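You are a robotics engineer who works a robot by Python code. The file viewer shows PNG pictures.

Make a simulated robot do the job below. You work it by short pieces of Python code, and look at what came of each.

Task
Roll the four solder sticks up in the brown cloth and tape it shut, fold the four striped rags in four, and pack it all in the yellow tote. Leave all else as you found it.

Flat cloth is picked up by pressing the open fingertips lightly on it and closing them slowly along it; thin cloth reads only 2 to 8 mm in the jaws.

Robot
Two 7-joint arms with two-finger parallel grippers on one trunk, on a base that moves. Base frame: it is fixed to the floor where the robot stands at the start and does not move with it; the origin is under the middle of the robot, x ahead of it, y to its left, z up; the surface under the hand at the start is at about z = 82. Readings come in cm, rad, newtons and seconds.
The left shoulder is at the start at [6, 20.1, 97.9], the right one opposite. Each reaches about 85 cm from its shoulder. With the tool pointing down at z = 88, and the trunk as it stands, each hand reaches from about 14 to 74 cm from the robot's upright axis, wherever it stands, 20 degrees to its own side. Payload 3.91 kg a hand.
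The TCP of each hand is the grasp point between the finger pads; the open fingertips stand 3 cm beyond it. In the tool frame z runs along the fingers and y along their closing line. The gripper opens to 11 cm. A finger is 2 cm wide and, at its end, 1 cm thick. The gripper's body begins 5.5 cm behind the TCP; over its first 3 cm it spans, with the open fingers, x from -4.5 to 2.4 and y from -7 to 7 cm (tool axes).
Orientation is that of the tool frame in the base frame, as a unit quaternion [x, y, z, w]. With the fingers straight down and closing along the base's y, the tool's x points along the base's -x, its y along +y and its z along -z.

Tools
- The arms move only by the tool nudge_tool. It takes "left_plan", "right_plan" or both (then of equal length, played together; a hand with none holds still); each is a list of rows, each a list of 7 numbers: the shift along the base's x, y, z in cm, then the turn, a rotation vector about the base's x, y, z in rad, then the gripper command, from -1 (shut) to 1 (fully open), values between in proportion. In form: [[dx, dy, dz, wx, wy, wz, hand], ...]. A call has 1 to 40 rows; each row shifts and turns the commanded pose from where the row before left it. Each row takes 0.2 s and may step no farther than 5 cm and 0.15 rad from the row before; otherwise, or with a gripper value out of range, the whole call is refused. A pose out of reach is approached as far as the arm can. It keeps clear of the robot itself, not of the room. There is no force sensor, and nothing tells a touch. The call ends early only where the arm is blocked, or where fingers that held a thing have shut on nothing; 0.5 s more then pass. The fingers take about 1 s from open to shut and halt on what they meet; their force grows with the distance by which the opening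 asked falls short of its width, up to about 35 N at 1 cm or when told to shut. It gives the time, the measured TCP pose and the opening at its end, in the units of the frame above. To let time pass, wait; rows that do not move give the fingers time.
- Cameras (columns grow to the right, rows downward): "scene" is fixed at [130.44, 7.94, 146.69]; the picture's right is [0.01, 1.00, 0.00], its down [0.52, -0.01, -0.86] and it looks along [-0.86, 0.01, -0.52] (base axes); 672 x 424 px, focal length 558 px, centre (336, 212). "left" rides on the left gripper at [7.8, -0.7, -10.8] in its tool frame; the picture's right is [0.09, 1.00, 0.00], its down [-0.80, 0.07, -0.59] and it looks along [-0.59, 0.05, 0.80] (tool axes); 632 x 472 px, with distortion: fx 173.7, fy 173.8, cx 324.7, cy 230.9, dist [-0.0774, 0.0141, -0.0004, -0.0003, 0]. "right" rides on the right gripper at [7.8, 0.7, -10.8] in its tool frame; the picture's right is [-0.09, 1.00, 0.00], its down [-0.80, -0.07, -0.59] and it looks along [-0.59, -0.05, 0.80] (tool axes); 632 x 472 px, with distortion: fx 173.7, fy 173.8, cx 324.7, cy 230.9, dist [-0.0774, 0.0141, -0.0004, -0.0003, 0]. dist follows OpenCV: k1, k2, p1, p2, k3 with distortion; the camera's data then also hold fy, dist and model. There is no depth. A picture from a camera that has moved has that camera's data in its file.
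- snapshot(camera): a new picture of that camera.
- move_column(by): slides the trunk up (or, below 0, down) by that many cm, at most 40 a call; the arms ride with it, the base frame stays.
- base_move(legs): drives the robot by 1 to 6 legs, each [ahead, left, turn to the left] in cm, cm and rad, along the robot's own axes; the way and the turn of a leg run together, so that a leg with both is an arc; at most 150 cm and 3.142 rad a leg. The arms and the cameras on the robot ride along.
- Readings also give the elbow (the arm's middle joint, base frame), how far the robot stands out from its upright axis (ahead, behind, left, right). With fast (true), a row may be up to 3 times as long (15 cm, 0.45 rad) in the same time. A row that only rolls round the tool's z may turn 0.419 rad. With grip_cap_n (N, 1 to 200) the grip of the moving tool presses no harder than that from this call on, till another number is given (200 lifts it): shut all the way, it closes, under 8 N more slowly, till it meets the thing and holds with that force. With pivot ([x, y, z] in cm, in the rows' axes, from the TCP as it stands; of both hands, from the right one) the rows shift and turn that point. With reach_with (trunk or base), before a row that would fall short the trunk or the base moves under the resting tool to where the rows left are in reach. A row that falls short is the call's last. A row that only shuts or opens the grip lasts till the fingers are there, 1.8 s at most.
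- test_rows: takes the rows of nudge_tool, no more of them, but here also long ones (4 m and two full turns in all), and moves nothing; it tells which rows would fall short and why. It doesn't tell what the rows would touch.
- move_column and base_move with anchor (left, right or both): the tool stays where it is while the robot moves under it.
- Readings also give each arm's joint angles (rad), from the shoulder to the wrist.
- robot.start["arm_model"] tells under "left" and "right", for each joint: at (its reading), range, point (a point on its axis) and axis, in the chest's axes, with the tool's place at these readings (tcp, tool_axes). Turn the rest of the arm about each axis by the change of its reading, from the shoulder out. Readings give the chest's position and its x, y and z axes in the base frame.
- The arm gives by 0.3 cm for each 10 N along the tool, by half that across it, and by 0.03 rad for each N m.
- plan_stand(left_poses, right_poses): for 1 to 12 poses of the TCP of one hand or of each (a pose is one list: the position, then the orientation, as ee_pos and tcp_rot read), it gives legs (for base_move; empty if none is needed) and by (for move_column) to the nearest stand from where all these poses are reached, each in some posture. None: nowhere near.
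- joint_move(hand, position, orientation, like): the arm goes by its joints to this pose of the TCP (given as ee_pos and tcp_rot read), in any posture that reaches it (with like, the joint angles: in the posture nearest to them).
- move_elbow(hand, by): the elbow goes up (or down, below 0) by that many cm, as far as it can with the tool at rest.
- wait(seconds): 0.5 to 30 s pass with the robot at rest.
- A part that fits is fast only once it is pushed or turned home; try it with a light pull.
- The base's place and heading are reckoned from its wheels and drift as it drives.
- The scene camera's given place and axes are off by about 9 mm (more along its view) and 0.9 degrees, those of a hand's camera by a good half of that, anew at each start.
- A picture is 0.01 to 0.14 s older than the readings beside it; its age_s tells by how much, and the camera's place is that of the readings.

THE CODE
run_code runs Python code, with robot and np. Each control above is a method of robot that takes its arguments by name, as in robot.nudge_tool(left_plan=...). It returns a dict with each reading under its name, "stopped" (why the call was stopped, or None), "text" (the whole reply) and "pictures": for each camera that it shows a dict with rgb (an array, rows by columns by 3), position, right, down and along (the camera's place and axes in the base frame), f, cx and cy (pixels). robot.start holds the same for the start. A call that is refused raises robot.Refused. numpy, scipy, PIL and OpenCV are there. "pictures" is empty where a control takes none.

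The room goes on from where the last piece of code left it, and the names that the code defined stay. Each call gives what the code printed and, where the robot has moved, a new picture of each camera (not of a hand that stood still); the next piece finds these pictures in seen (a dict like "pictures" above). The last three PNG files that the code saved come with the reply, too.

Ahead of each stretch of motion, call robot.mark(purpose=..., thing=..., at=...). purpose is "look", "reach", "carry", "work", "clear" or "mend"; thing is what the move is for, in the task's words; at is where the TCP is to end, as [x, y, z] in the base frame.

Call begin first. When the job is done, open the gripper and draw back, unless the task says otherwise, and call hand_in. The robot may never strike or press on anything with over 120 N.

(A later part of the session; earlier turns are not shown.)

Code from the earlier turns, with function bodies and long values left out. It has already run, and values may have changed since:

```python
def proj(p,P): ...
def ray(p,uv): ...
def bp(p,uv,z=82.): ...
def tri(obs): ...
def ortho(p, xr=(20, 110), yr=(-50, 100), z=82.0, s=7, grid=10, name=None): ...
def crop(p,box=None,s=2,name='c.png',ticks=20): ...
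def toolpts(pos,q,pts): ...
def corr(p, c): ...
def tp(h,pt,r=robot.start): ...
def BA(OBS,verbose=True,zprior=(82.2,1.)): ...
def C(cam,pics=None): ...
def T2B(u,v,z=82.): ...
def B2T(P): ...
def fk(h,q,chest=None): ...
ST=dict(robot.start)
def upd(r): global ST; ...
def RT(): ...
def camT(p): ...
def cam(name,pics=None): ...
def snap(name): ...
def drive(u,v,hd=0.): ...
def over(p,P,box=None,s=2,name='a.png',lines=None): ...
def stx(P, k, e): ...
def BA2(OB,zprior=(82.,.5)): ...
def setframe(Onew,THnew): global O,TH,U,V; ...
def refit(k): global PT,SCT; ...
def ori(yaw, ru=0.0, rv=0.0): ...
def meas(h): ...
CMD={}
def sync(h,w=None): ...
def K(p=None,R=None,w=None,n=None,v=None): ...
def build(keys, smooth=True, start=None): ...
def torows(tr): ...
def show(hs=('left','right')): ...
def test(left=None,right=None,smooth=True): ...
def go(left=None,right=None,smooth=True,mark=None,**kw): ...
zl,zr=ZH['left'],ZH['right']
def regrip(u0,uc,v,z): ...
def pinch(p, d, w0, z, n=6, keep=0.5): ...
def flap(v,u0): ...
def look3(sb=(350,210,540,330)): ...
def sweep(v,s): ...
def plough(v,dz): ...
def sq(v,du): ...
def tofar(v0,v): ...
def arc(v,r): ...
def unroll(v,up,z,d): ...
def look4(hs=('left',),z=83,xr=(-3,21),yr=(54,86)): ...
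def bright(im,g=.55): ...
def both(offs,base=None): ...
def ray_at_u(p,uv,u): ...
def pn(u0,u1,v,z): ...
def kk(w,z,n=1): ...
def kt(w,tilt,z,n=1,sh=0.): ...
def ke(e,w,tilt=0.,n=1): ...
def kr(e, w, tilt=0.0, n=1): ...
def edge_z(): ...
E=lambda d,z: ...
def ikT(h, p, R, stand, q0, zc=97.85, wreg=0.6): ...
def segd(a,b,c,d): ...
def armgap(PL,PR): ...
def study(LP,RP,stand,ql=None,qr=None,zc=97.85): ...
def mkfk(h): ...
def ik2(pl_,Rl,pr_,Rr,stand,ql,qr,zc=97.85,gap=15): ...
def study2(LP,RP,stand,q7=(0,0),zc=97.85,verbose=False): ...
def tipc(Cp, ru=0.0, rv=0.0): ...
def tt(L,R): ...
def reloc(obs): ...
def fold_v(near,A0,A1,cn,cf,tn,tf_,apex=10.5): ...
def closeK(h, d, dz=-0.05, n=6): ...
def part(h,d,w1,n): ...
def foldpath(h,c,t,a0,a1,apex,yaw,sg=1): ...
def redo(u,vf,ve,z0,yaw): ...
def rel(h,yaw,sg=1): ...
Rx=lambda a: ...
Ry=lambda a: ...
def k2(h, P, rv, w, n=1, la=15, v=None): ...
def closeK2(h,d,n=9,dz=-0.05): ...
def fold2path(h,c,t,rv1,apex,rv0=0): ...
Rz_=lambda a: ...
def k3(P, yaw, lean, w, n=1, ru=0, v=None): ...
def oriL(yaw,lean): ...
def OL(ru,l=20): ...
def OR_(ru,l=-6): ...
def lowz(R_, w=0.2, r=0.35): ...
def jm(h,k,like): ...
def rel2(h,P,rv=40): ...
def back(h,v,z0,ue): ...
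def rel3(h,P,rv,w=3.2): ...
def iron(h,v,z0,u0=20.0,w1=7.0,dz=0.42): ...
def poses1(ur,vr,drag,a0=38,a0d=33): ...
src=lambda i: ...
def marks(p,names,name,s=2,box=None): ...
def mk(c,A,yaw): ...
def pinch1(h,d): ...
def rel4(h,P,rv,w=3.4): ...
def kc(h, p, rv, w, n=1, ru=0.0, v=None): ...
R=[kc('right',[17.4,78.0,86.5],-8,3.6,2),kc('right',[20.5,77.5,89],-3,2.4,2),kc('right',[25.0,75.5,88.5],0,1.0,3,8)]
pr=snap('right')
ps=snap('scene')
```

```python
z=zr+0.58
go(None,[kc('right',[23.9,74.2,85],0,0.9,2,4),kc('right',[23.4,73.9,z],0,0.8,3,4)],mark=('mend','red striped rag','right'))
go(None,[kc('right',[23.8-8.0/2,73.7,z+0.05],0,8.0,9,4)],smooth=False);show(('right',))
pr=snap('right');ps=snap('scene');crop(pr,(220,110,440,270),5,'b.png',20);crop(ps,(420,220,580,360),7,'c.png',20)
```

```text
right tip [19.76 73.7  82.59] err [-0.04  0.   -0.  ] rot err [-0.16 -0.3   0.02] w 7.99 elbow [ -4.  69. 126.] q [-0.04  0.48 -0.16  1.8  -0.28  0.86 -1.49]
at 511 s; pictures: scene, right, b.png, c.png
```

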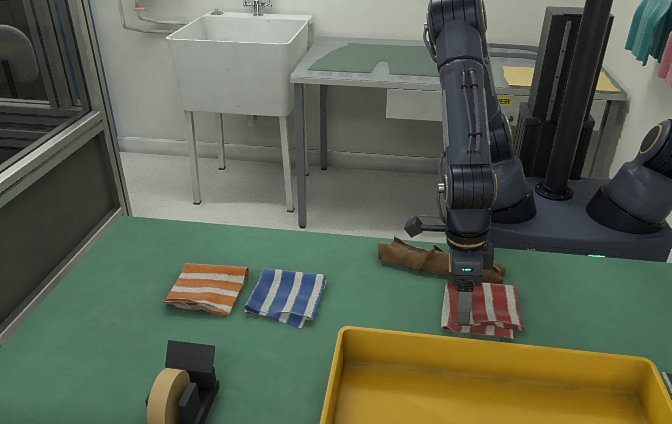

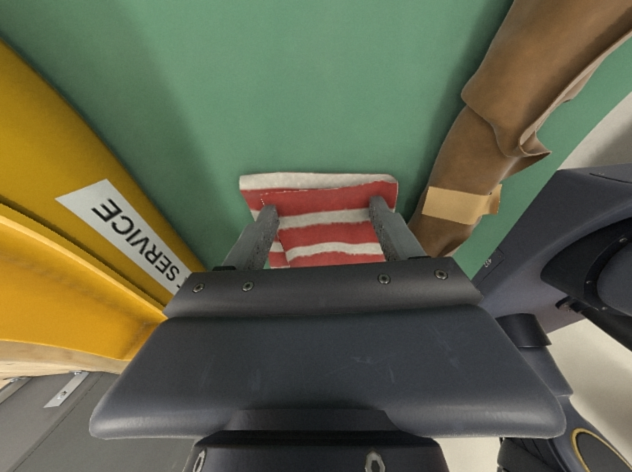

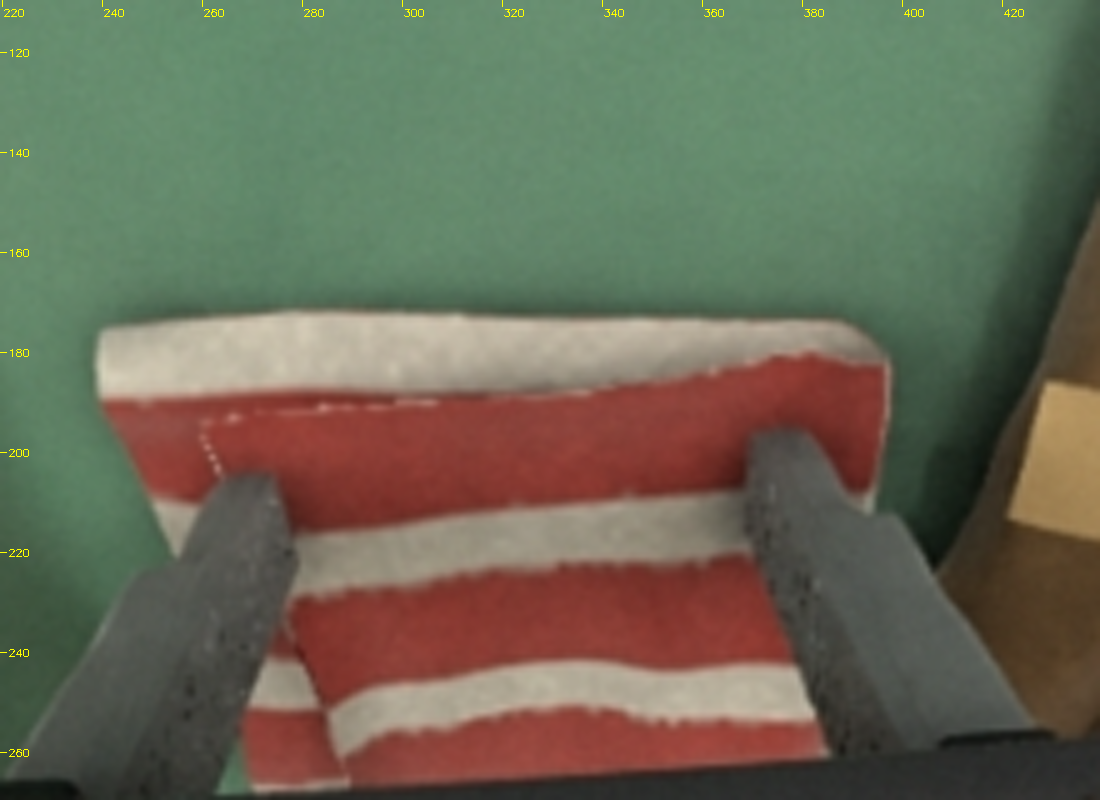

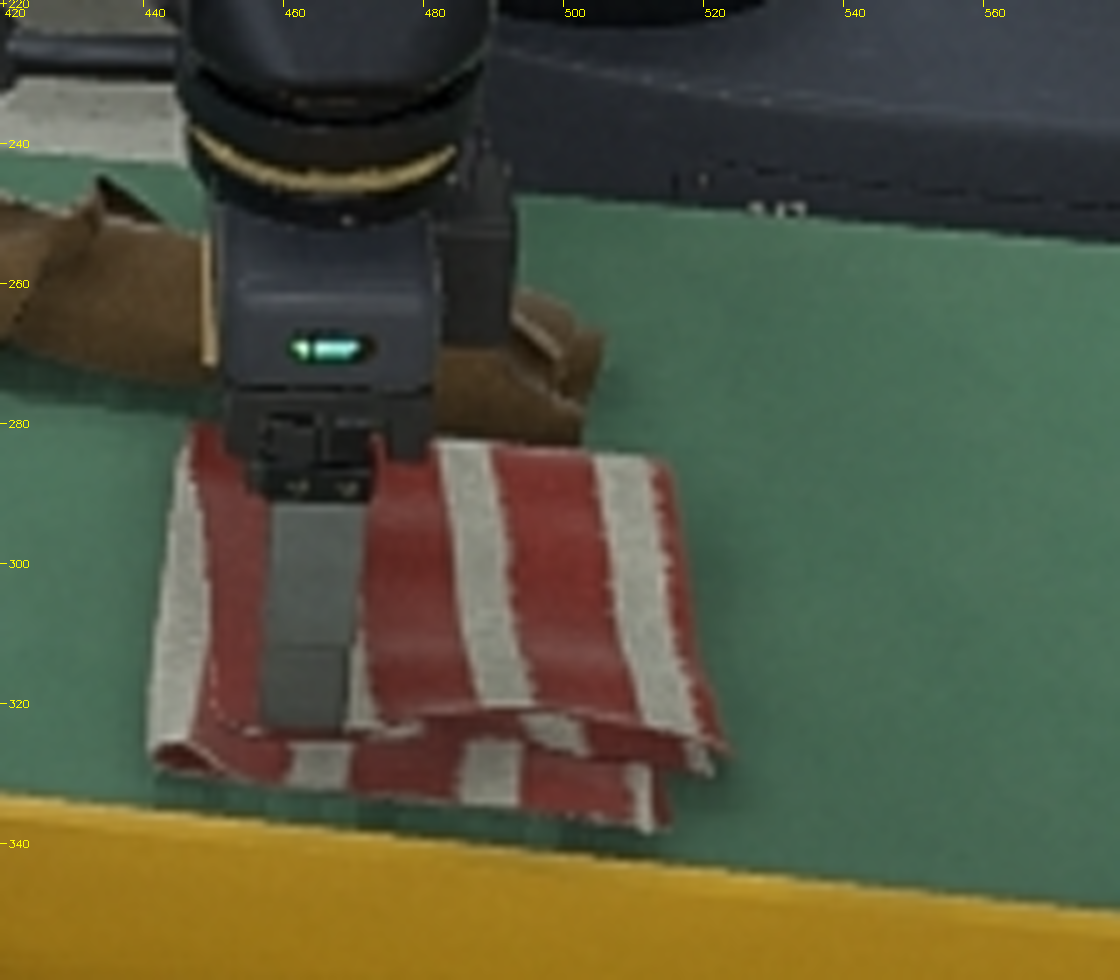

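```python
go(None,[kc('right',[19.8,73.7,82.97],6,8.0,2,4),kc('right',[21.9,72.8,82.97],6,8.0,5,4)],smooth=False,mark=('mend','red striped rag','right'));show(('right',))
pr=snap('right');ps=snap('scene');crop(pr,(220,110,440,270),5,'b.png',20);crop(ps,(420,220,580,360),7,'c.png',20)
```

```text
right tip [21.83 72.8  82.99] err [-0.07  0.    0.02] rot err [-0.18 -0.2  -0.09] w 7.99 elbow [ -1.  69. 125.] q [-0.01  0.57 -0.15  1.61 -0.24  1.04 -1.53]
at 513 s; pictures: scene, right, b.png, c.png
```

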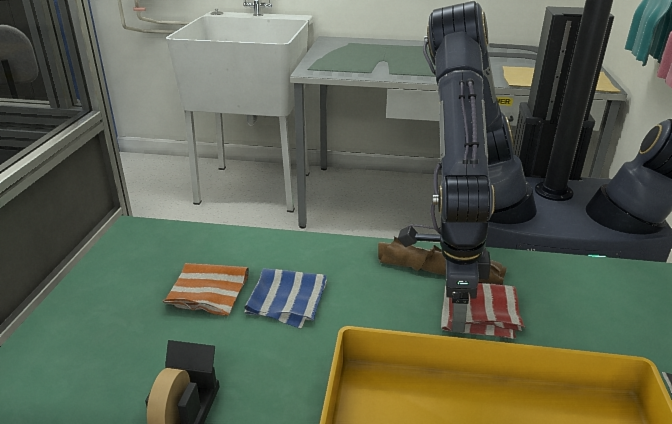

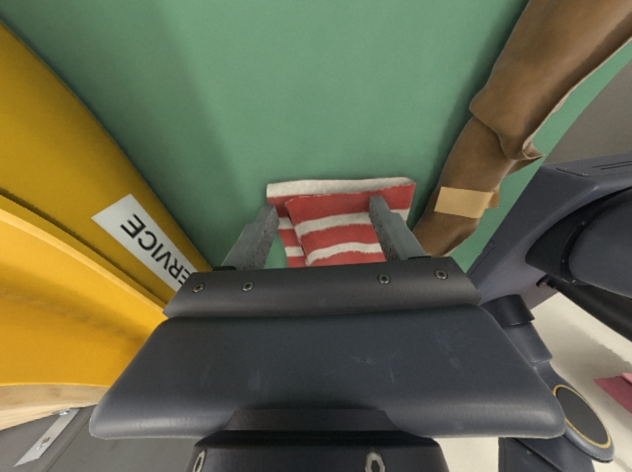

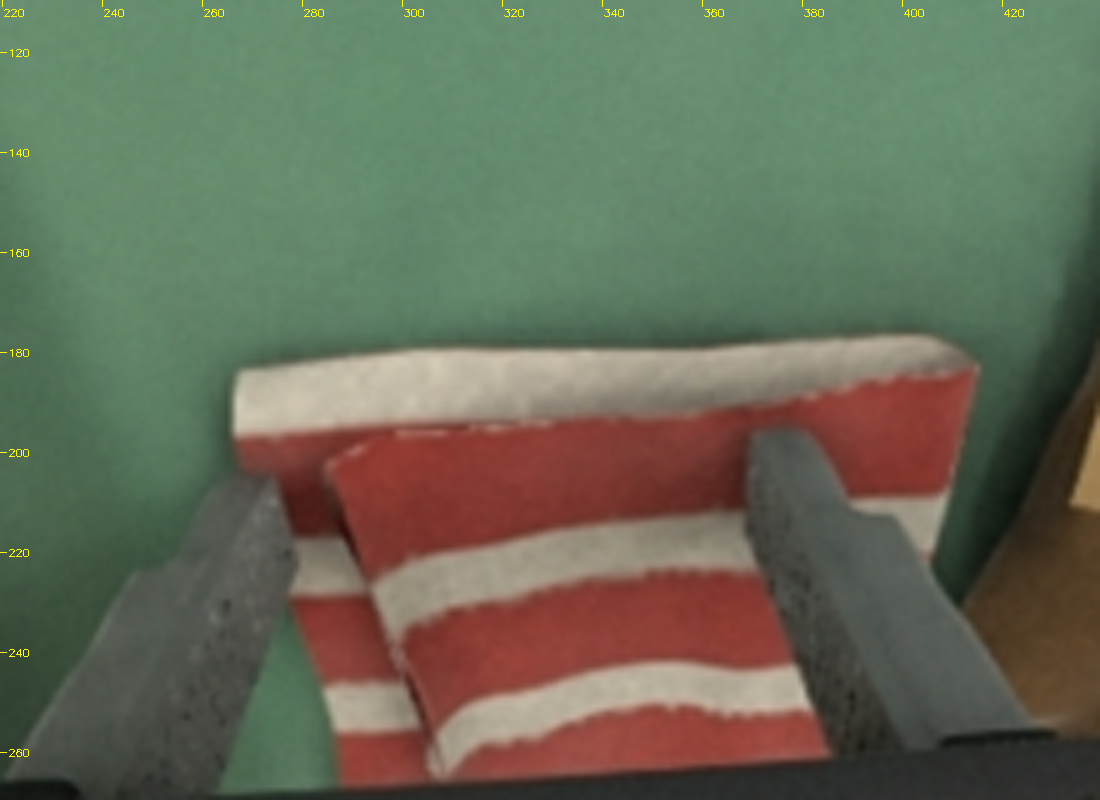

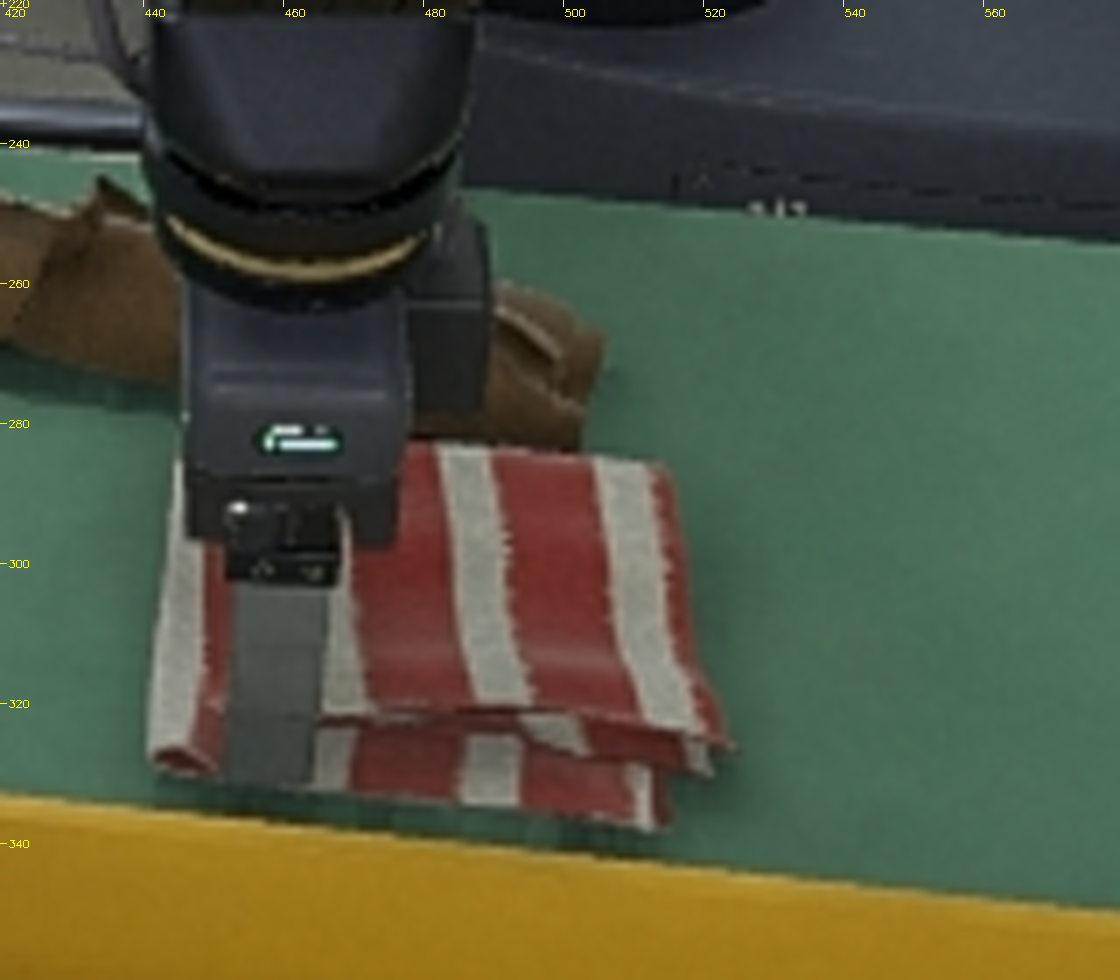

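```python
go(None,[kc('right',[21.6,73.6,84.3],7,7.0,2,3),kc('right',[20.0,77.4,84.0],10,4.0,3,0),kc('right',[20.0,77.6,82.74],10,4.0,3,0)],mark=('mend','red striped rag','right'));show(('right',))
go(None,[kc('right',[21.9,76.7,82.76],10,4.0,5,0)],smooth=False);show(('right',))
pr=snap('right');ps=snap('scene');crop(pr,(220,90,440,270),5,'b.png',20);crop(ps,(420,220,580,360),7,'c.png',20)
```

```text
right tip [19.97 77.62 82.84] err [-0.03  0.02  0.1 ] rot err [ 0.13 -0.07  0.07] w 3.94 elbow [ -1.  72. 125.] q [-0.17  0.61 -0.18  1.64 -0.27  1.09 -1.38]
right tip [21.76 76.73 82.88] err [-0.14  0.03  0.12] rot err [0.21 0.01 0.15] w 3.92 elbow [  1.  72. 124.] q [-0.14  0.65 -0.17  1.56 -0.27  1.13 -1.41]
at 516 s; pictures: scene, right, b.png, c.png
```

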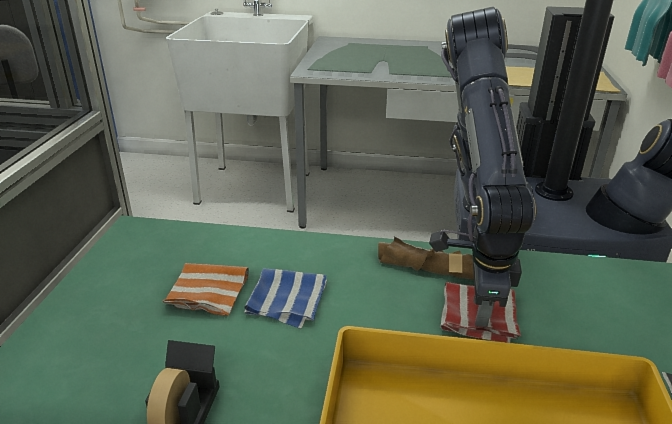

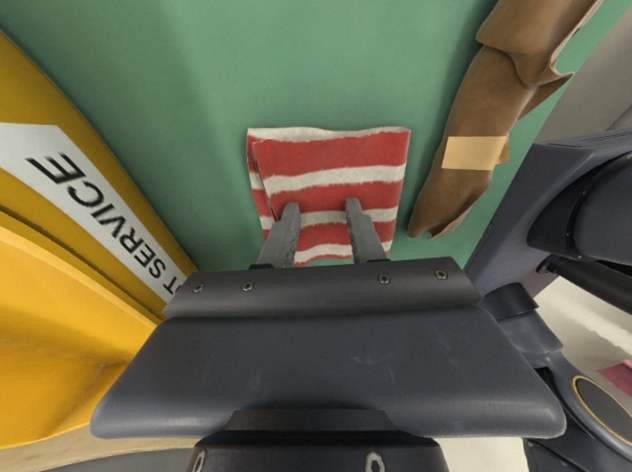

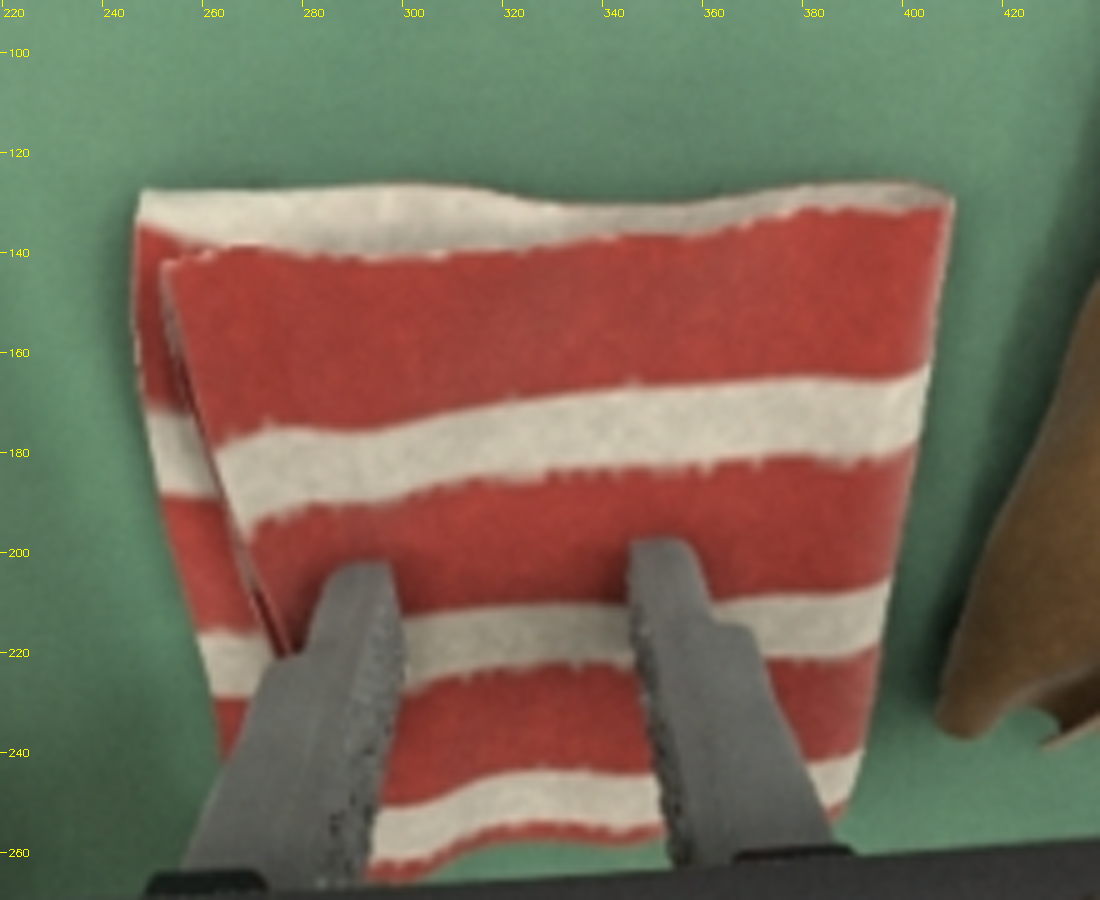

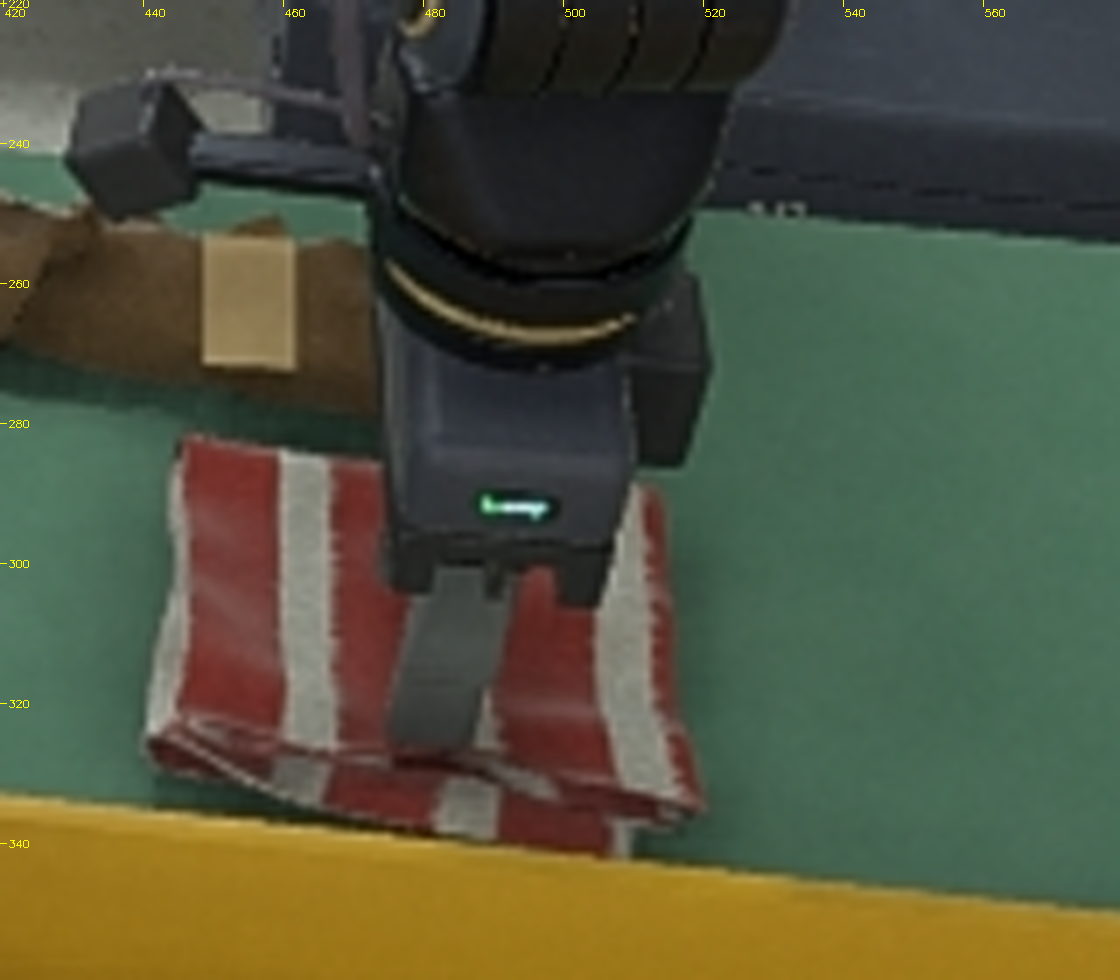

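```python
W=3.5
gR=np.array([30.8+0.6+W/2,104.6,zr]);gL=np.array([34.8,126.6,zl])
R=[kc('right',[22.3,77.8,86.5],5,3.8,2,2),kc('right',[27.5,96,88],0,W,5,8,4.2),K(tipc(gR+[0,0,2.2],12),ori(90,12),W,4),K(tipc(gR+[0,0,-0.07],12),None,W,3)]
L=[K(None,None,W,2),K(None,None,W,5),K(tipc(gL+[0,0,2.2],12),ori(-90,12),W,4),K(tipc(gL+[0,0,-0.07],12),None,W,3)]
if test(L,R):
    go(L,R,mark=('reach','grey striped rag'));show();print(ST['stands out'])
    pl=snap('left');pr=snap('right');ps=snap('scene')
    crop(pl,(230,130,420,260),6,'a.png',20);crop(pr,(230,130,420,260),6,'b.png',20);crop(ps,(420,220,580,360),7,'c.png',20)
```

```text
14 rows: every row is in reach
left tip [ 34.84 127.76  82.36] err [0.04 0.18 0.21] rot err [-0.18 -0.24  0.05] w 3.47 elbow [  6. 124. 119.] q [-0.09  0.89 -0.22  1.12 -0.42  1.15 -1.44]
right tip [ 33.12 105.64  82.28] err [-0.03  0.06  0.18] rot err [-0.27 -0.18  0.22] w 3.29 elbow [  8.  85. 116.] q [-0.42  1.12  0.01  0.96 -0.15  1.12 -1.08]
[66.0, 29.0, 36.0, 29.0]
at 520 s; pictures: scene, right, left, a.png, b.png, c.png
```

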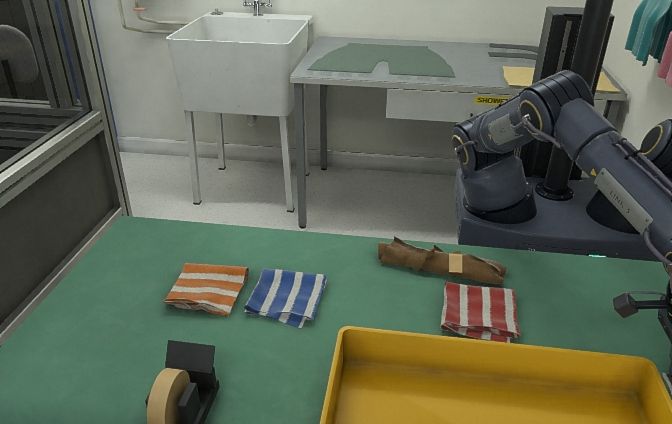

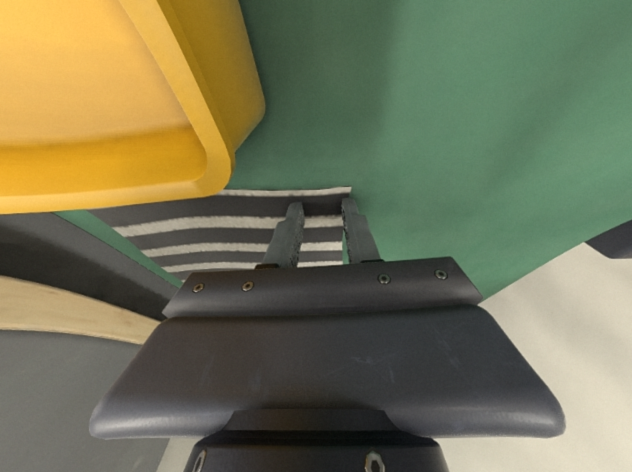

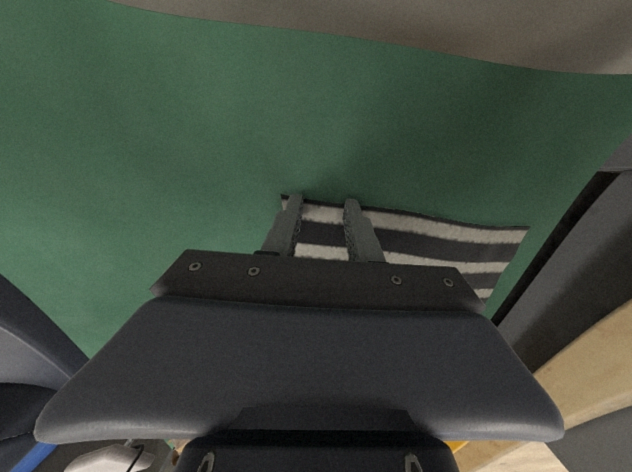

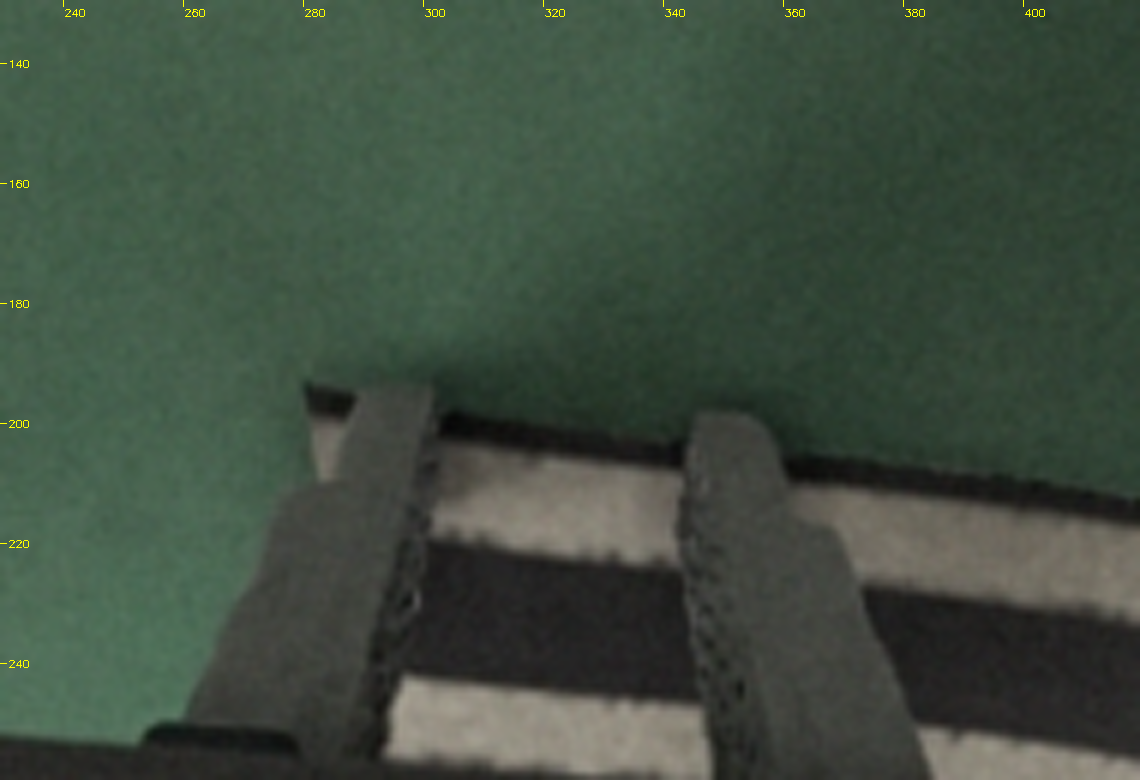

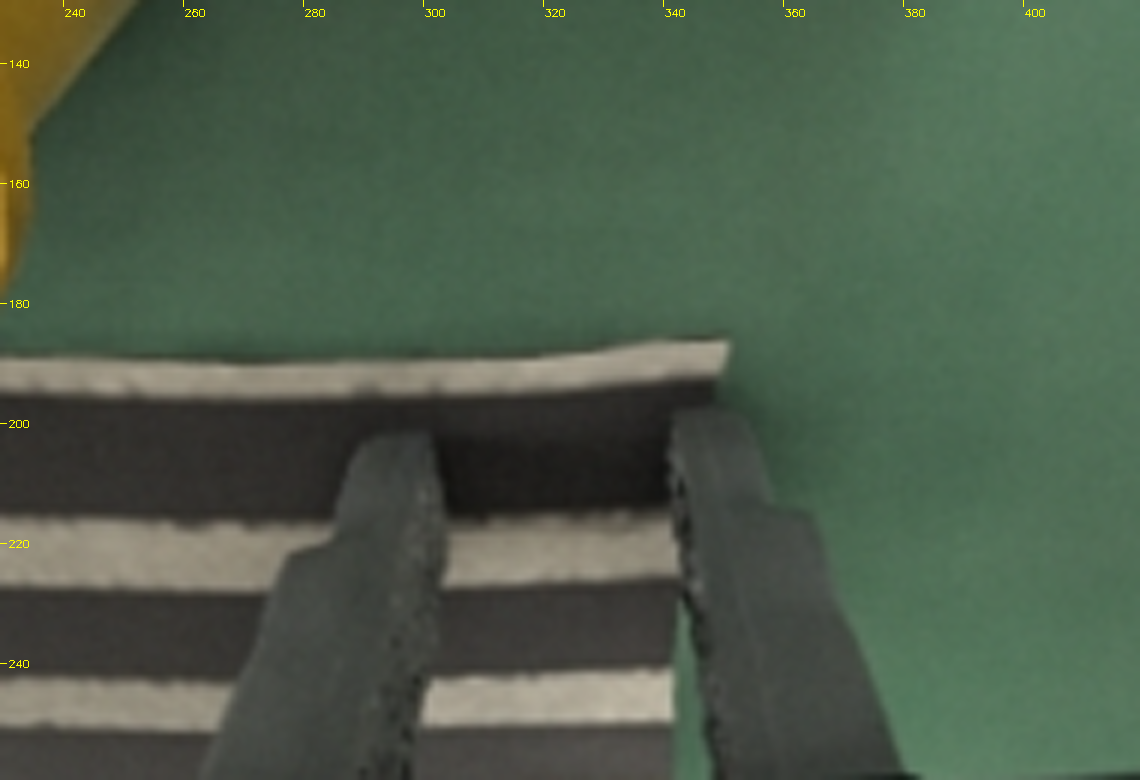

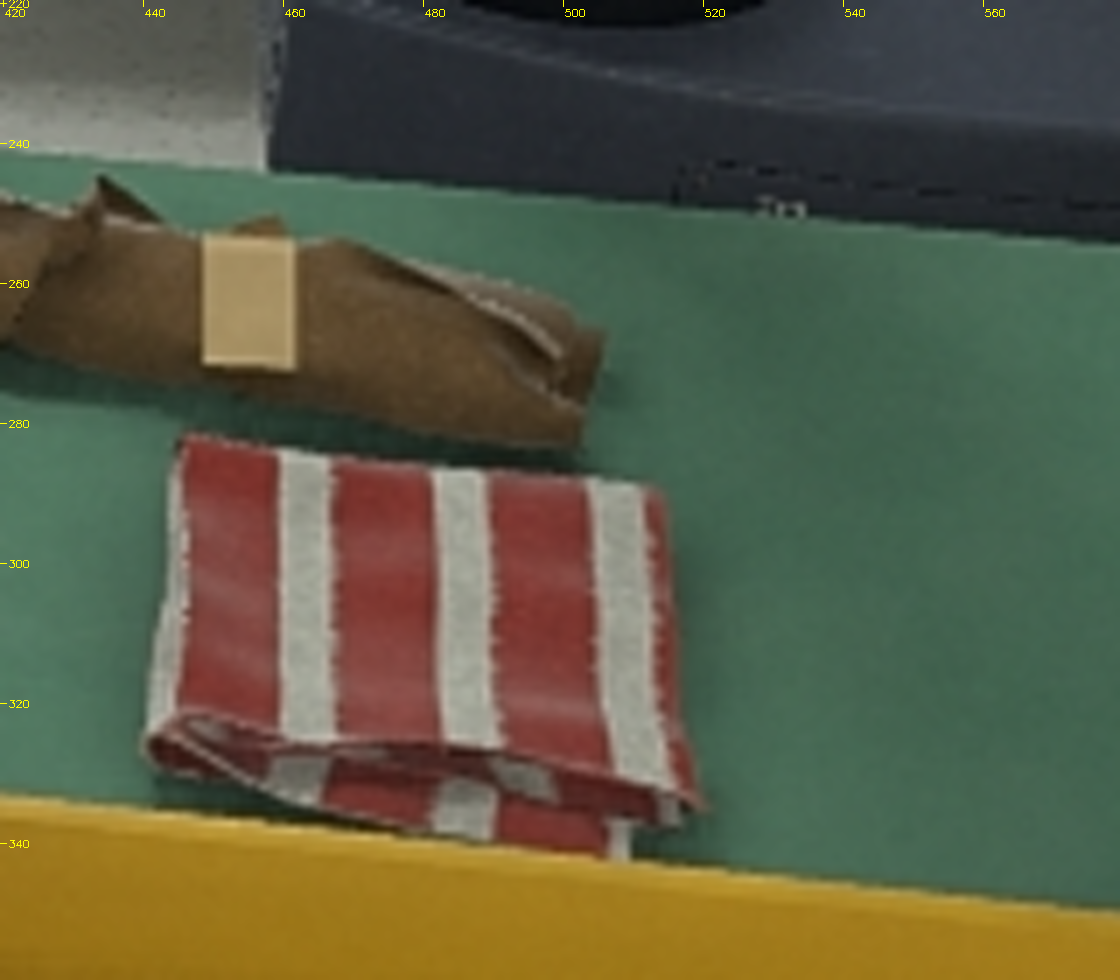

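```python
def sl(c,du,a,yaw,n): return K(tipc(c+[du,0,-0.07],a),ori(yaw,a),W,n)
L=[sl(gL,-2,12,-90,2),sl(gL,-15,16,-90,6)];R=[sl(gR,-2,12,90,2),sl(gR,-15,20,90,6)]
L2=[sl(gL,-27,21,-90,6),sl(gL,-29,22,-90,2)];R2=[sl(gR+[0,0,-0.04],-27,36,90,6),sl(gR+[0,0,-0.05],-29,38,90,2)]
if test(L+L2,R+R2,False):
    go(L,R,smooth=False,mark=('carry','grey striped rag'));show();print(ST['stands out'])
    pl=snap('left');pr=snap('right')
    crop(pl,(230,130,520,290),4,'a.png',20);crop(pr,(130,130,420,290),4,'b.png',20)
```

```text
16 rows: every row is in reach
left tip [ 20.11 127.65  82.43] err [0.31 0.09 0.2 ] rot err [-0.   -0.35 -0.01] w 3.44 elbow [ -3. 124. 126.] q [-0.28  0.56 -0.36  1.8  -0.59  0.88 -1.2 ]
right tip [ 18.24 105.59  82.45] err [0.09 0.05 0.22] rot err [ 0.05 -0.63 -0.12] w 3.46 elbow [  1.  80. 124.] q [-0.45  0.76  0.06  1.72 -0.07  0.65 -1.02]
[52.0, 29.0, 35.0, 30.0]
at 522 s; pictures: scene, right, left, a.png, b.png
```

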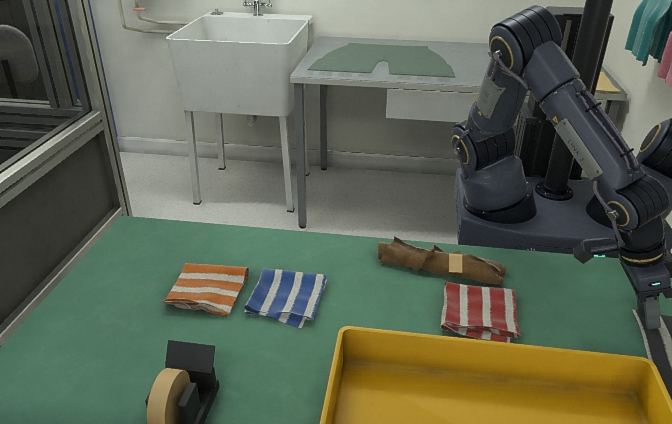

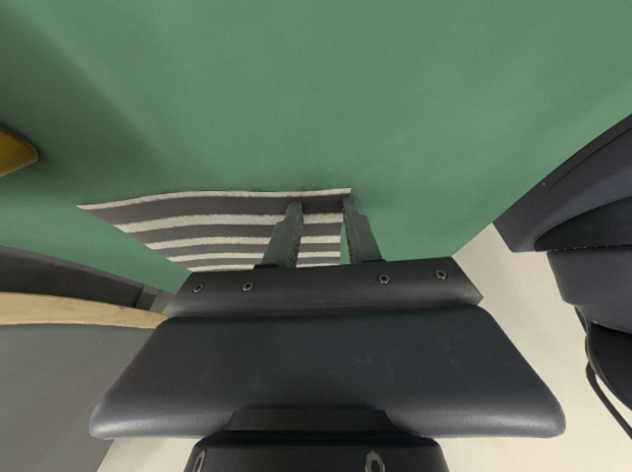

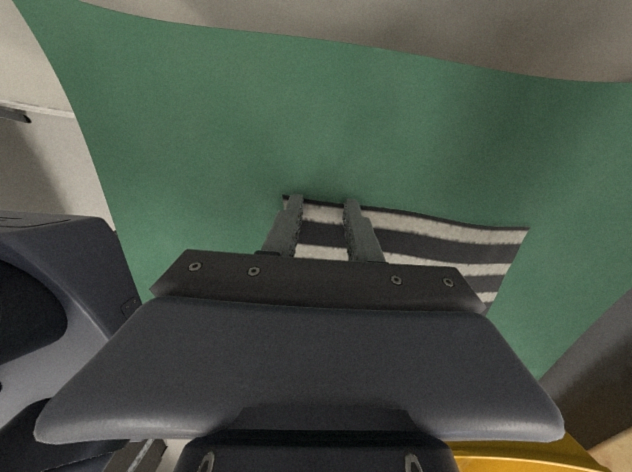

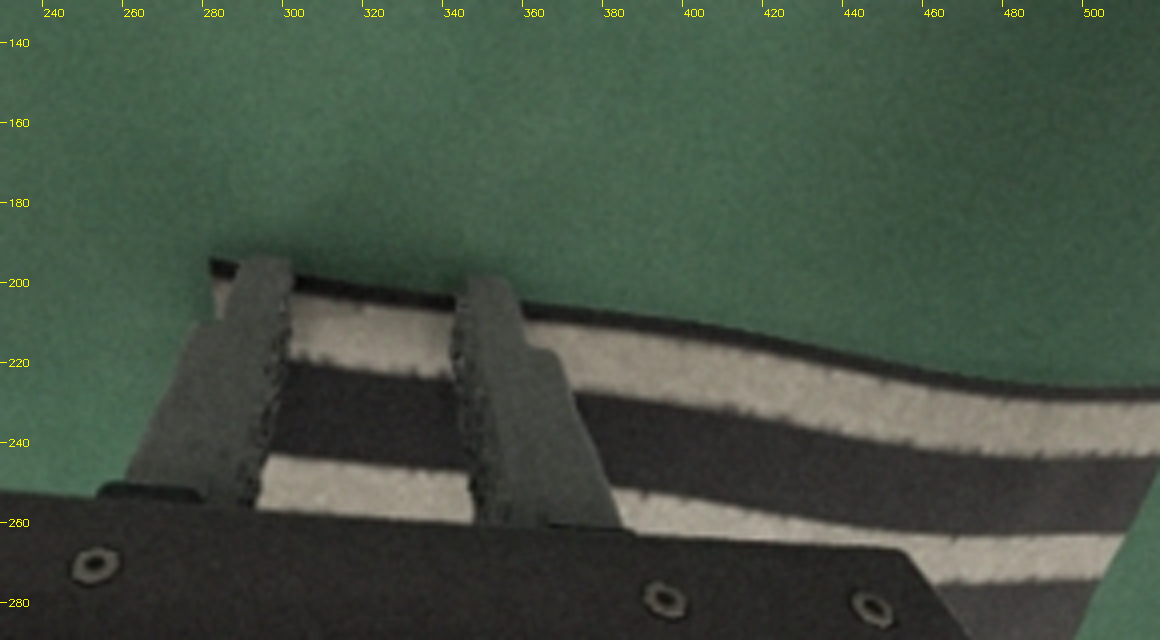

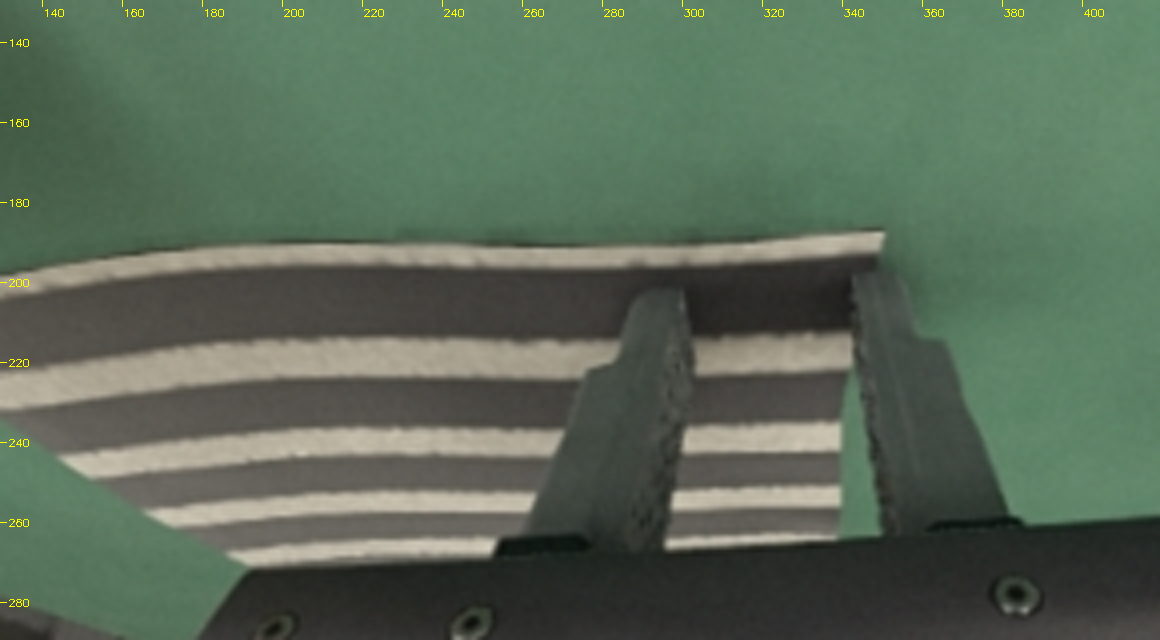

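```python
go(L2,R2,smooth=False,mark=('carry','grey striped rag'));show();print(ST['stands out'])
pl0=CMD['left'][0]
L=[K(pl0+[0.3,0,2.6],None,W,2),K([19,119,86.5],ori(-90,27),W,5),K(tipc([24.8,103.8,84.4],36),ori(-90,36),W,6)]
if test(L,None):
    go(L,None,mark=('reach','grey striped rag','left'));show();print(ST['stands out'])
    pl=snap('left');pr=snap('right')
    ortho(pl,(-2,32),(96,132),81.95,30,1,'a.png');crop(pr,(230,130,420,260),6,'b.png',20)
```

```text
left tip [  6.16 127.54  82.54] err [0.36 0.01 0.21] rot err [-0.14 -0.71  0.08] w 3.4 elbow [-11. 125. 130.] q [-0.51  0.3  -0.47  2.31 -0.88  0.82 -0.81]
right tip [  4.25 105.37  82.73] err [ 0.1  -0.02  0.28] rot err [-0.06 -0.54 -0.44] w 3.46 elbow [ -1.  71. 125.] q [-0.1   0.6   0.46  2.29  0.12  0.14 -1.22]
[38.0, 29.0, 33.0, 36.0]
13 rows: every row is in reach
left tip [ 24.75 104.62  84.93] err [-0.05  0.01 -0.05] rot err [ 0.02  0.07 -0.1 ] w 3.47 elbow [  2. 106. 120.] q [-0.72  1.06 -0.27  1.25 -0.58  1.44 -0.8 ]
right tip [  4.18 105.38  82.74] err [ 0.03 -0.01  0.28] rot err [ 0.09 -0.53 -0.43] w 3.46 elbow [ -1.  71. 125.] q [-0.1   0.6   0.47  2.3   0.12  0.14 -1.21]
[56.0, 29.0, 30.0, 36.0]
at 527 s; pictures: scene, right, left, a.png, b.png
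```

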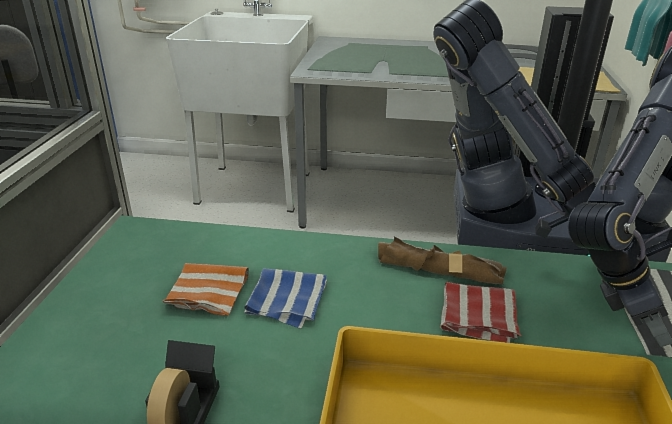

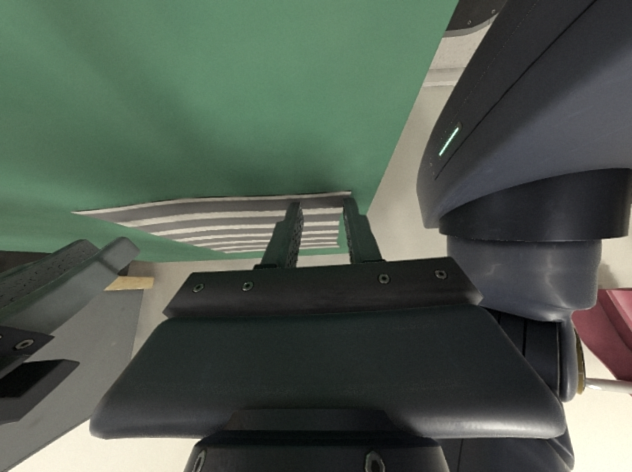

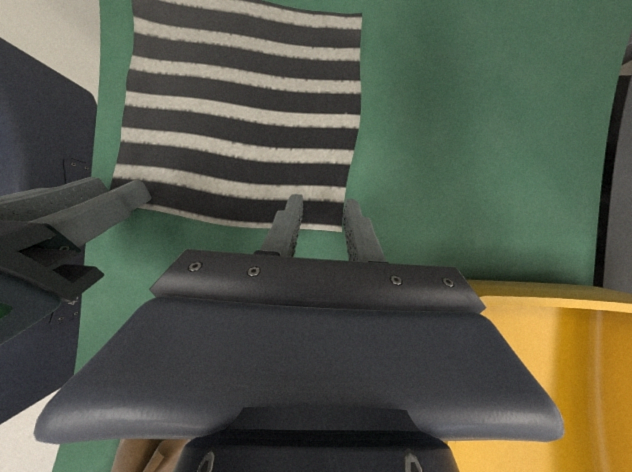

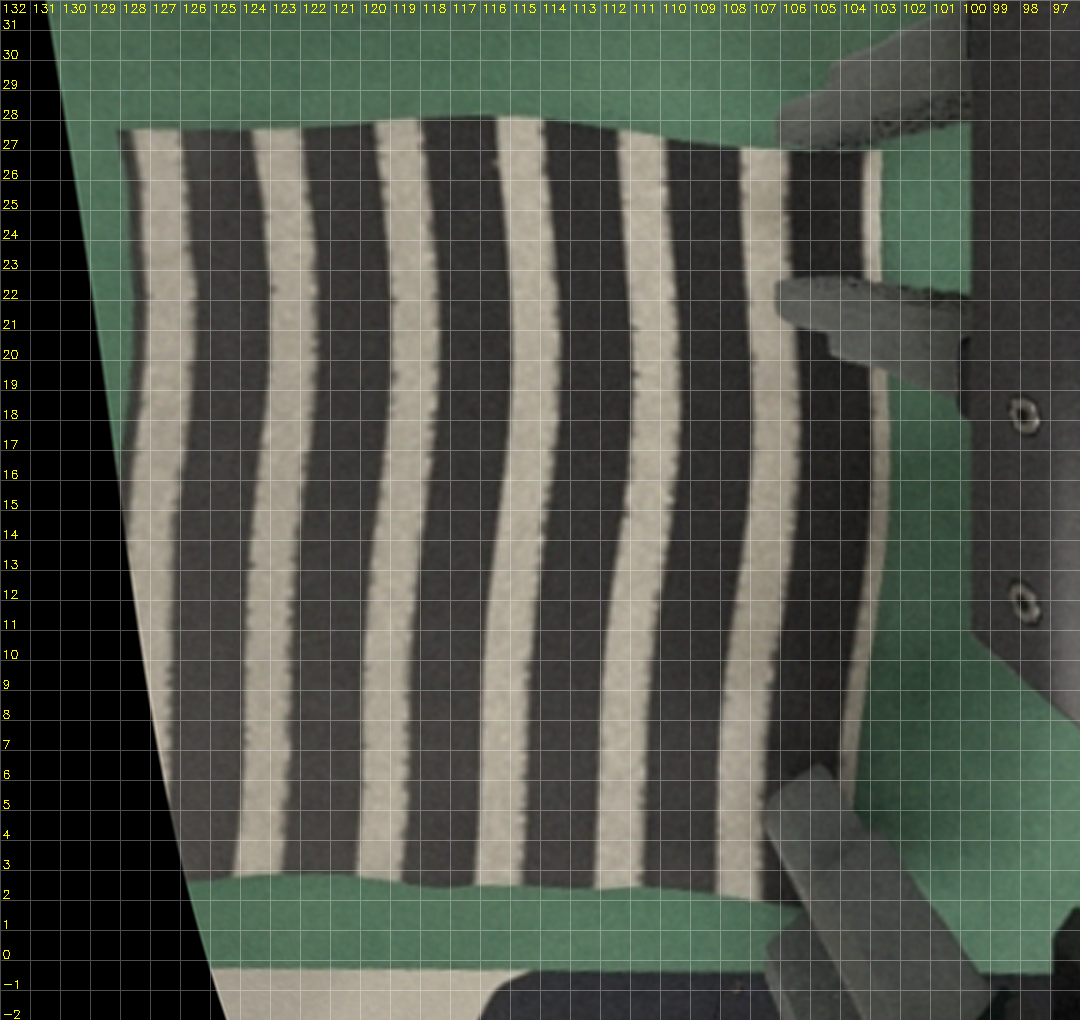

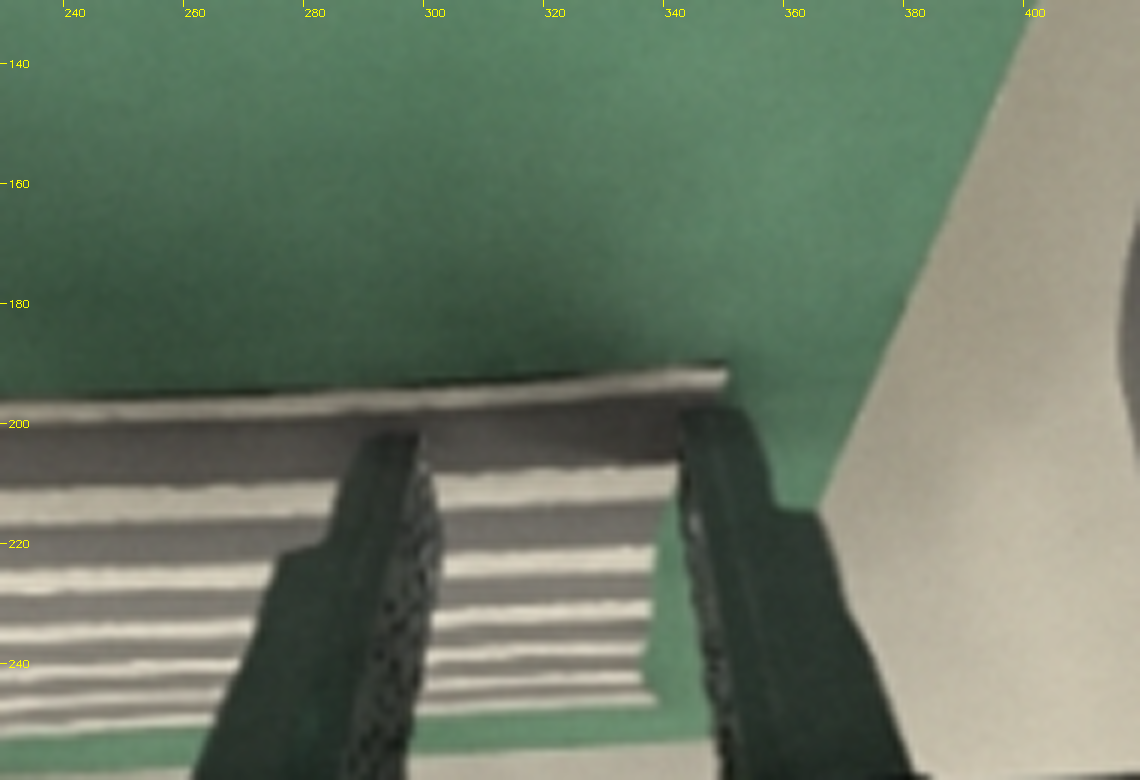

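```python
cl=np.array([24.55,103.6,zl])
go([K(tipc(cl+[0,0,0.6],36),None,W,2),K(tipc(cl+[0,0,-0.11],36),None,W,2)],None,mark=('reach','grey striped rag','left'));show(('left',))
go(pinch1('left',[-1,0,0]),pinch1('right',[1,0,0]),smooth=False);show()
pl=snap('left');pr=snap('right')
crop(pl,(230,130,420,260),6,'a.png',20);crop(pr,(230,130,420,260),6,'b.png',20)
```

```text
left tip [ 24.58 104.43  82.72] err [0.03 0.02 0.23] rot err [ 0.   -0.11 -0.07] w 3.47 elbow [  3. 105. 119.] q [-0.72  1.1  -0.27  1.26 -0.58  1.4  -0.77]
left tip [ 23.12 104.36  82.73] err [ 0.2  -0.05  0.2 ] rot err [ 0.22 -0.64  0.01] w 0.22 elbow [  2. 105. 120.] q [-0.74  1.07 -0.27  1.32 -0.58  1.38 -0.73]
right tip [  5.54 105.38  82.73] err [-0.24 -0.01  0.24] rot err [ 0.08 -0.1   0.31] w 0.2 elbow [ -0.  70. 124.] q [-0.07  0.62  0.47  2.24  0.1   0.19 -1.23]
at 530 s; pictures: scene, right, left, a.png, b.png
```

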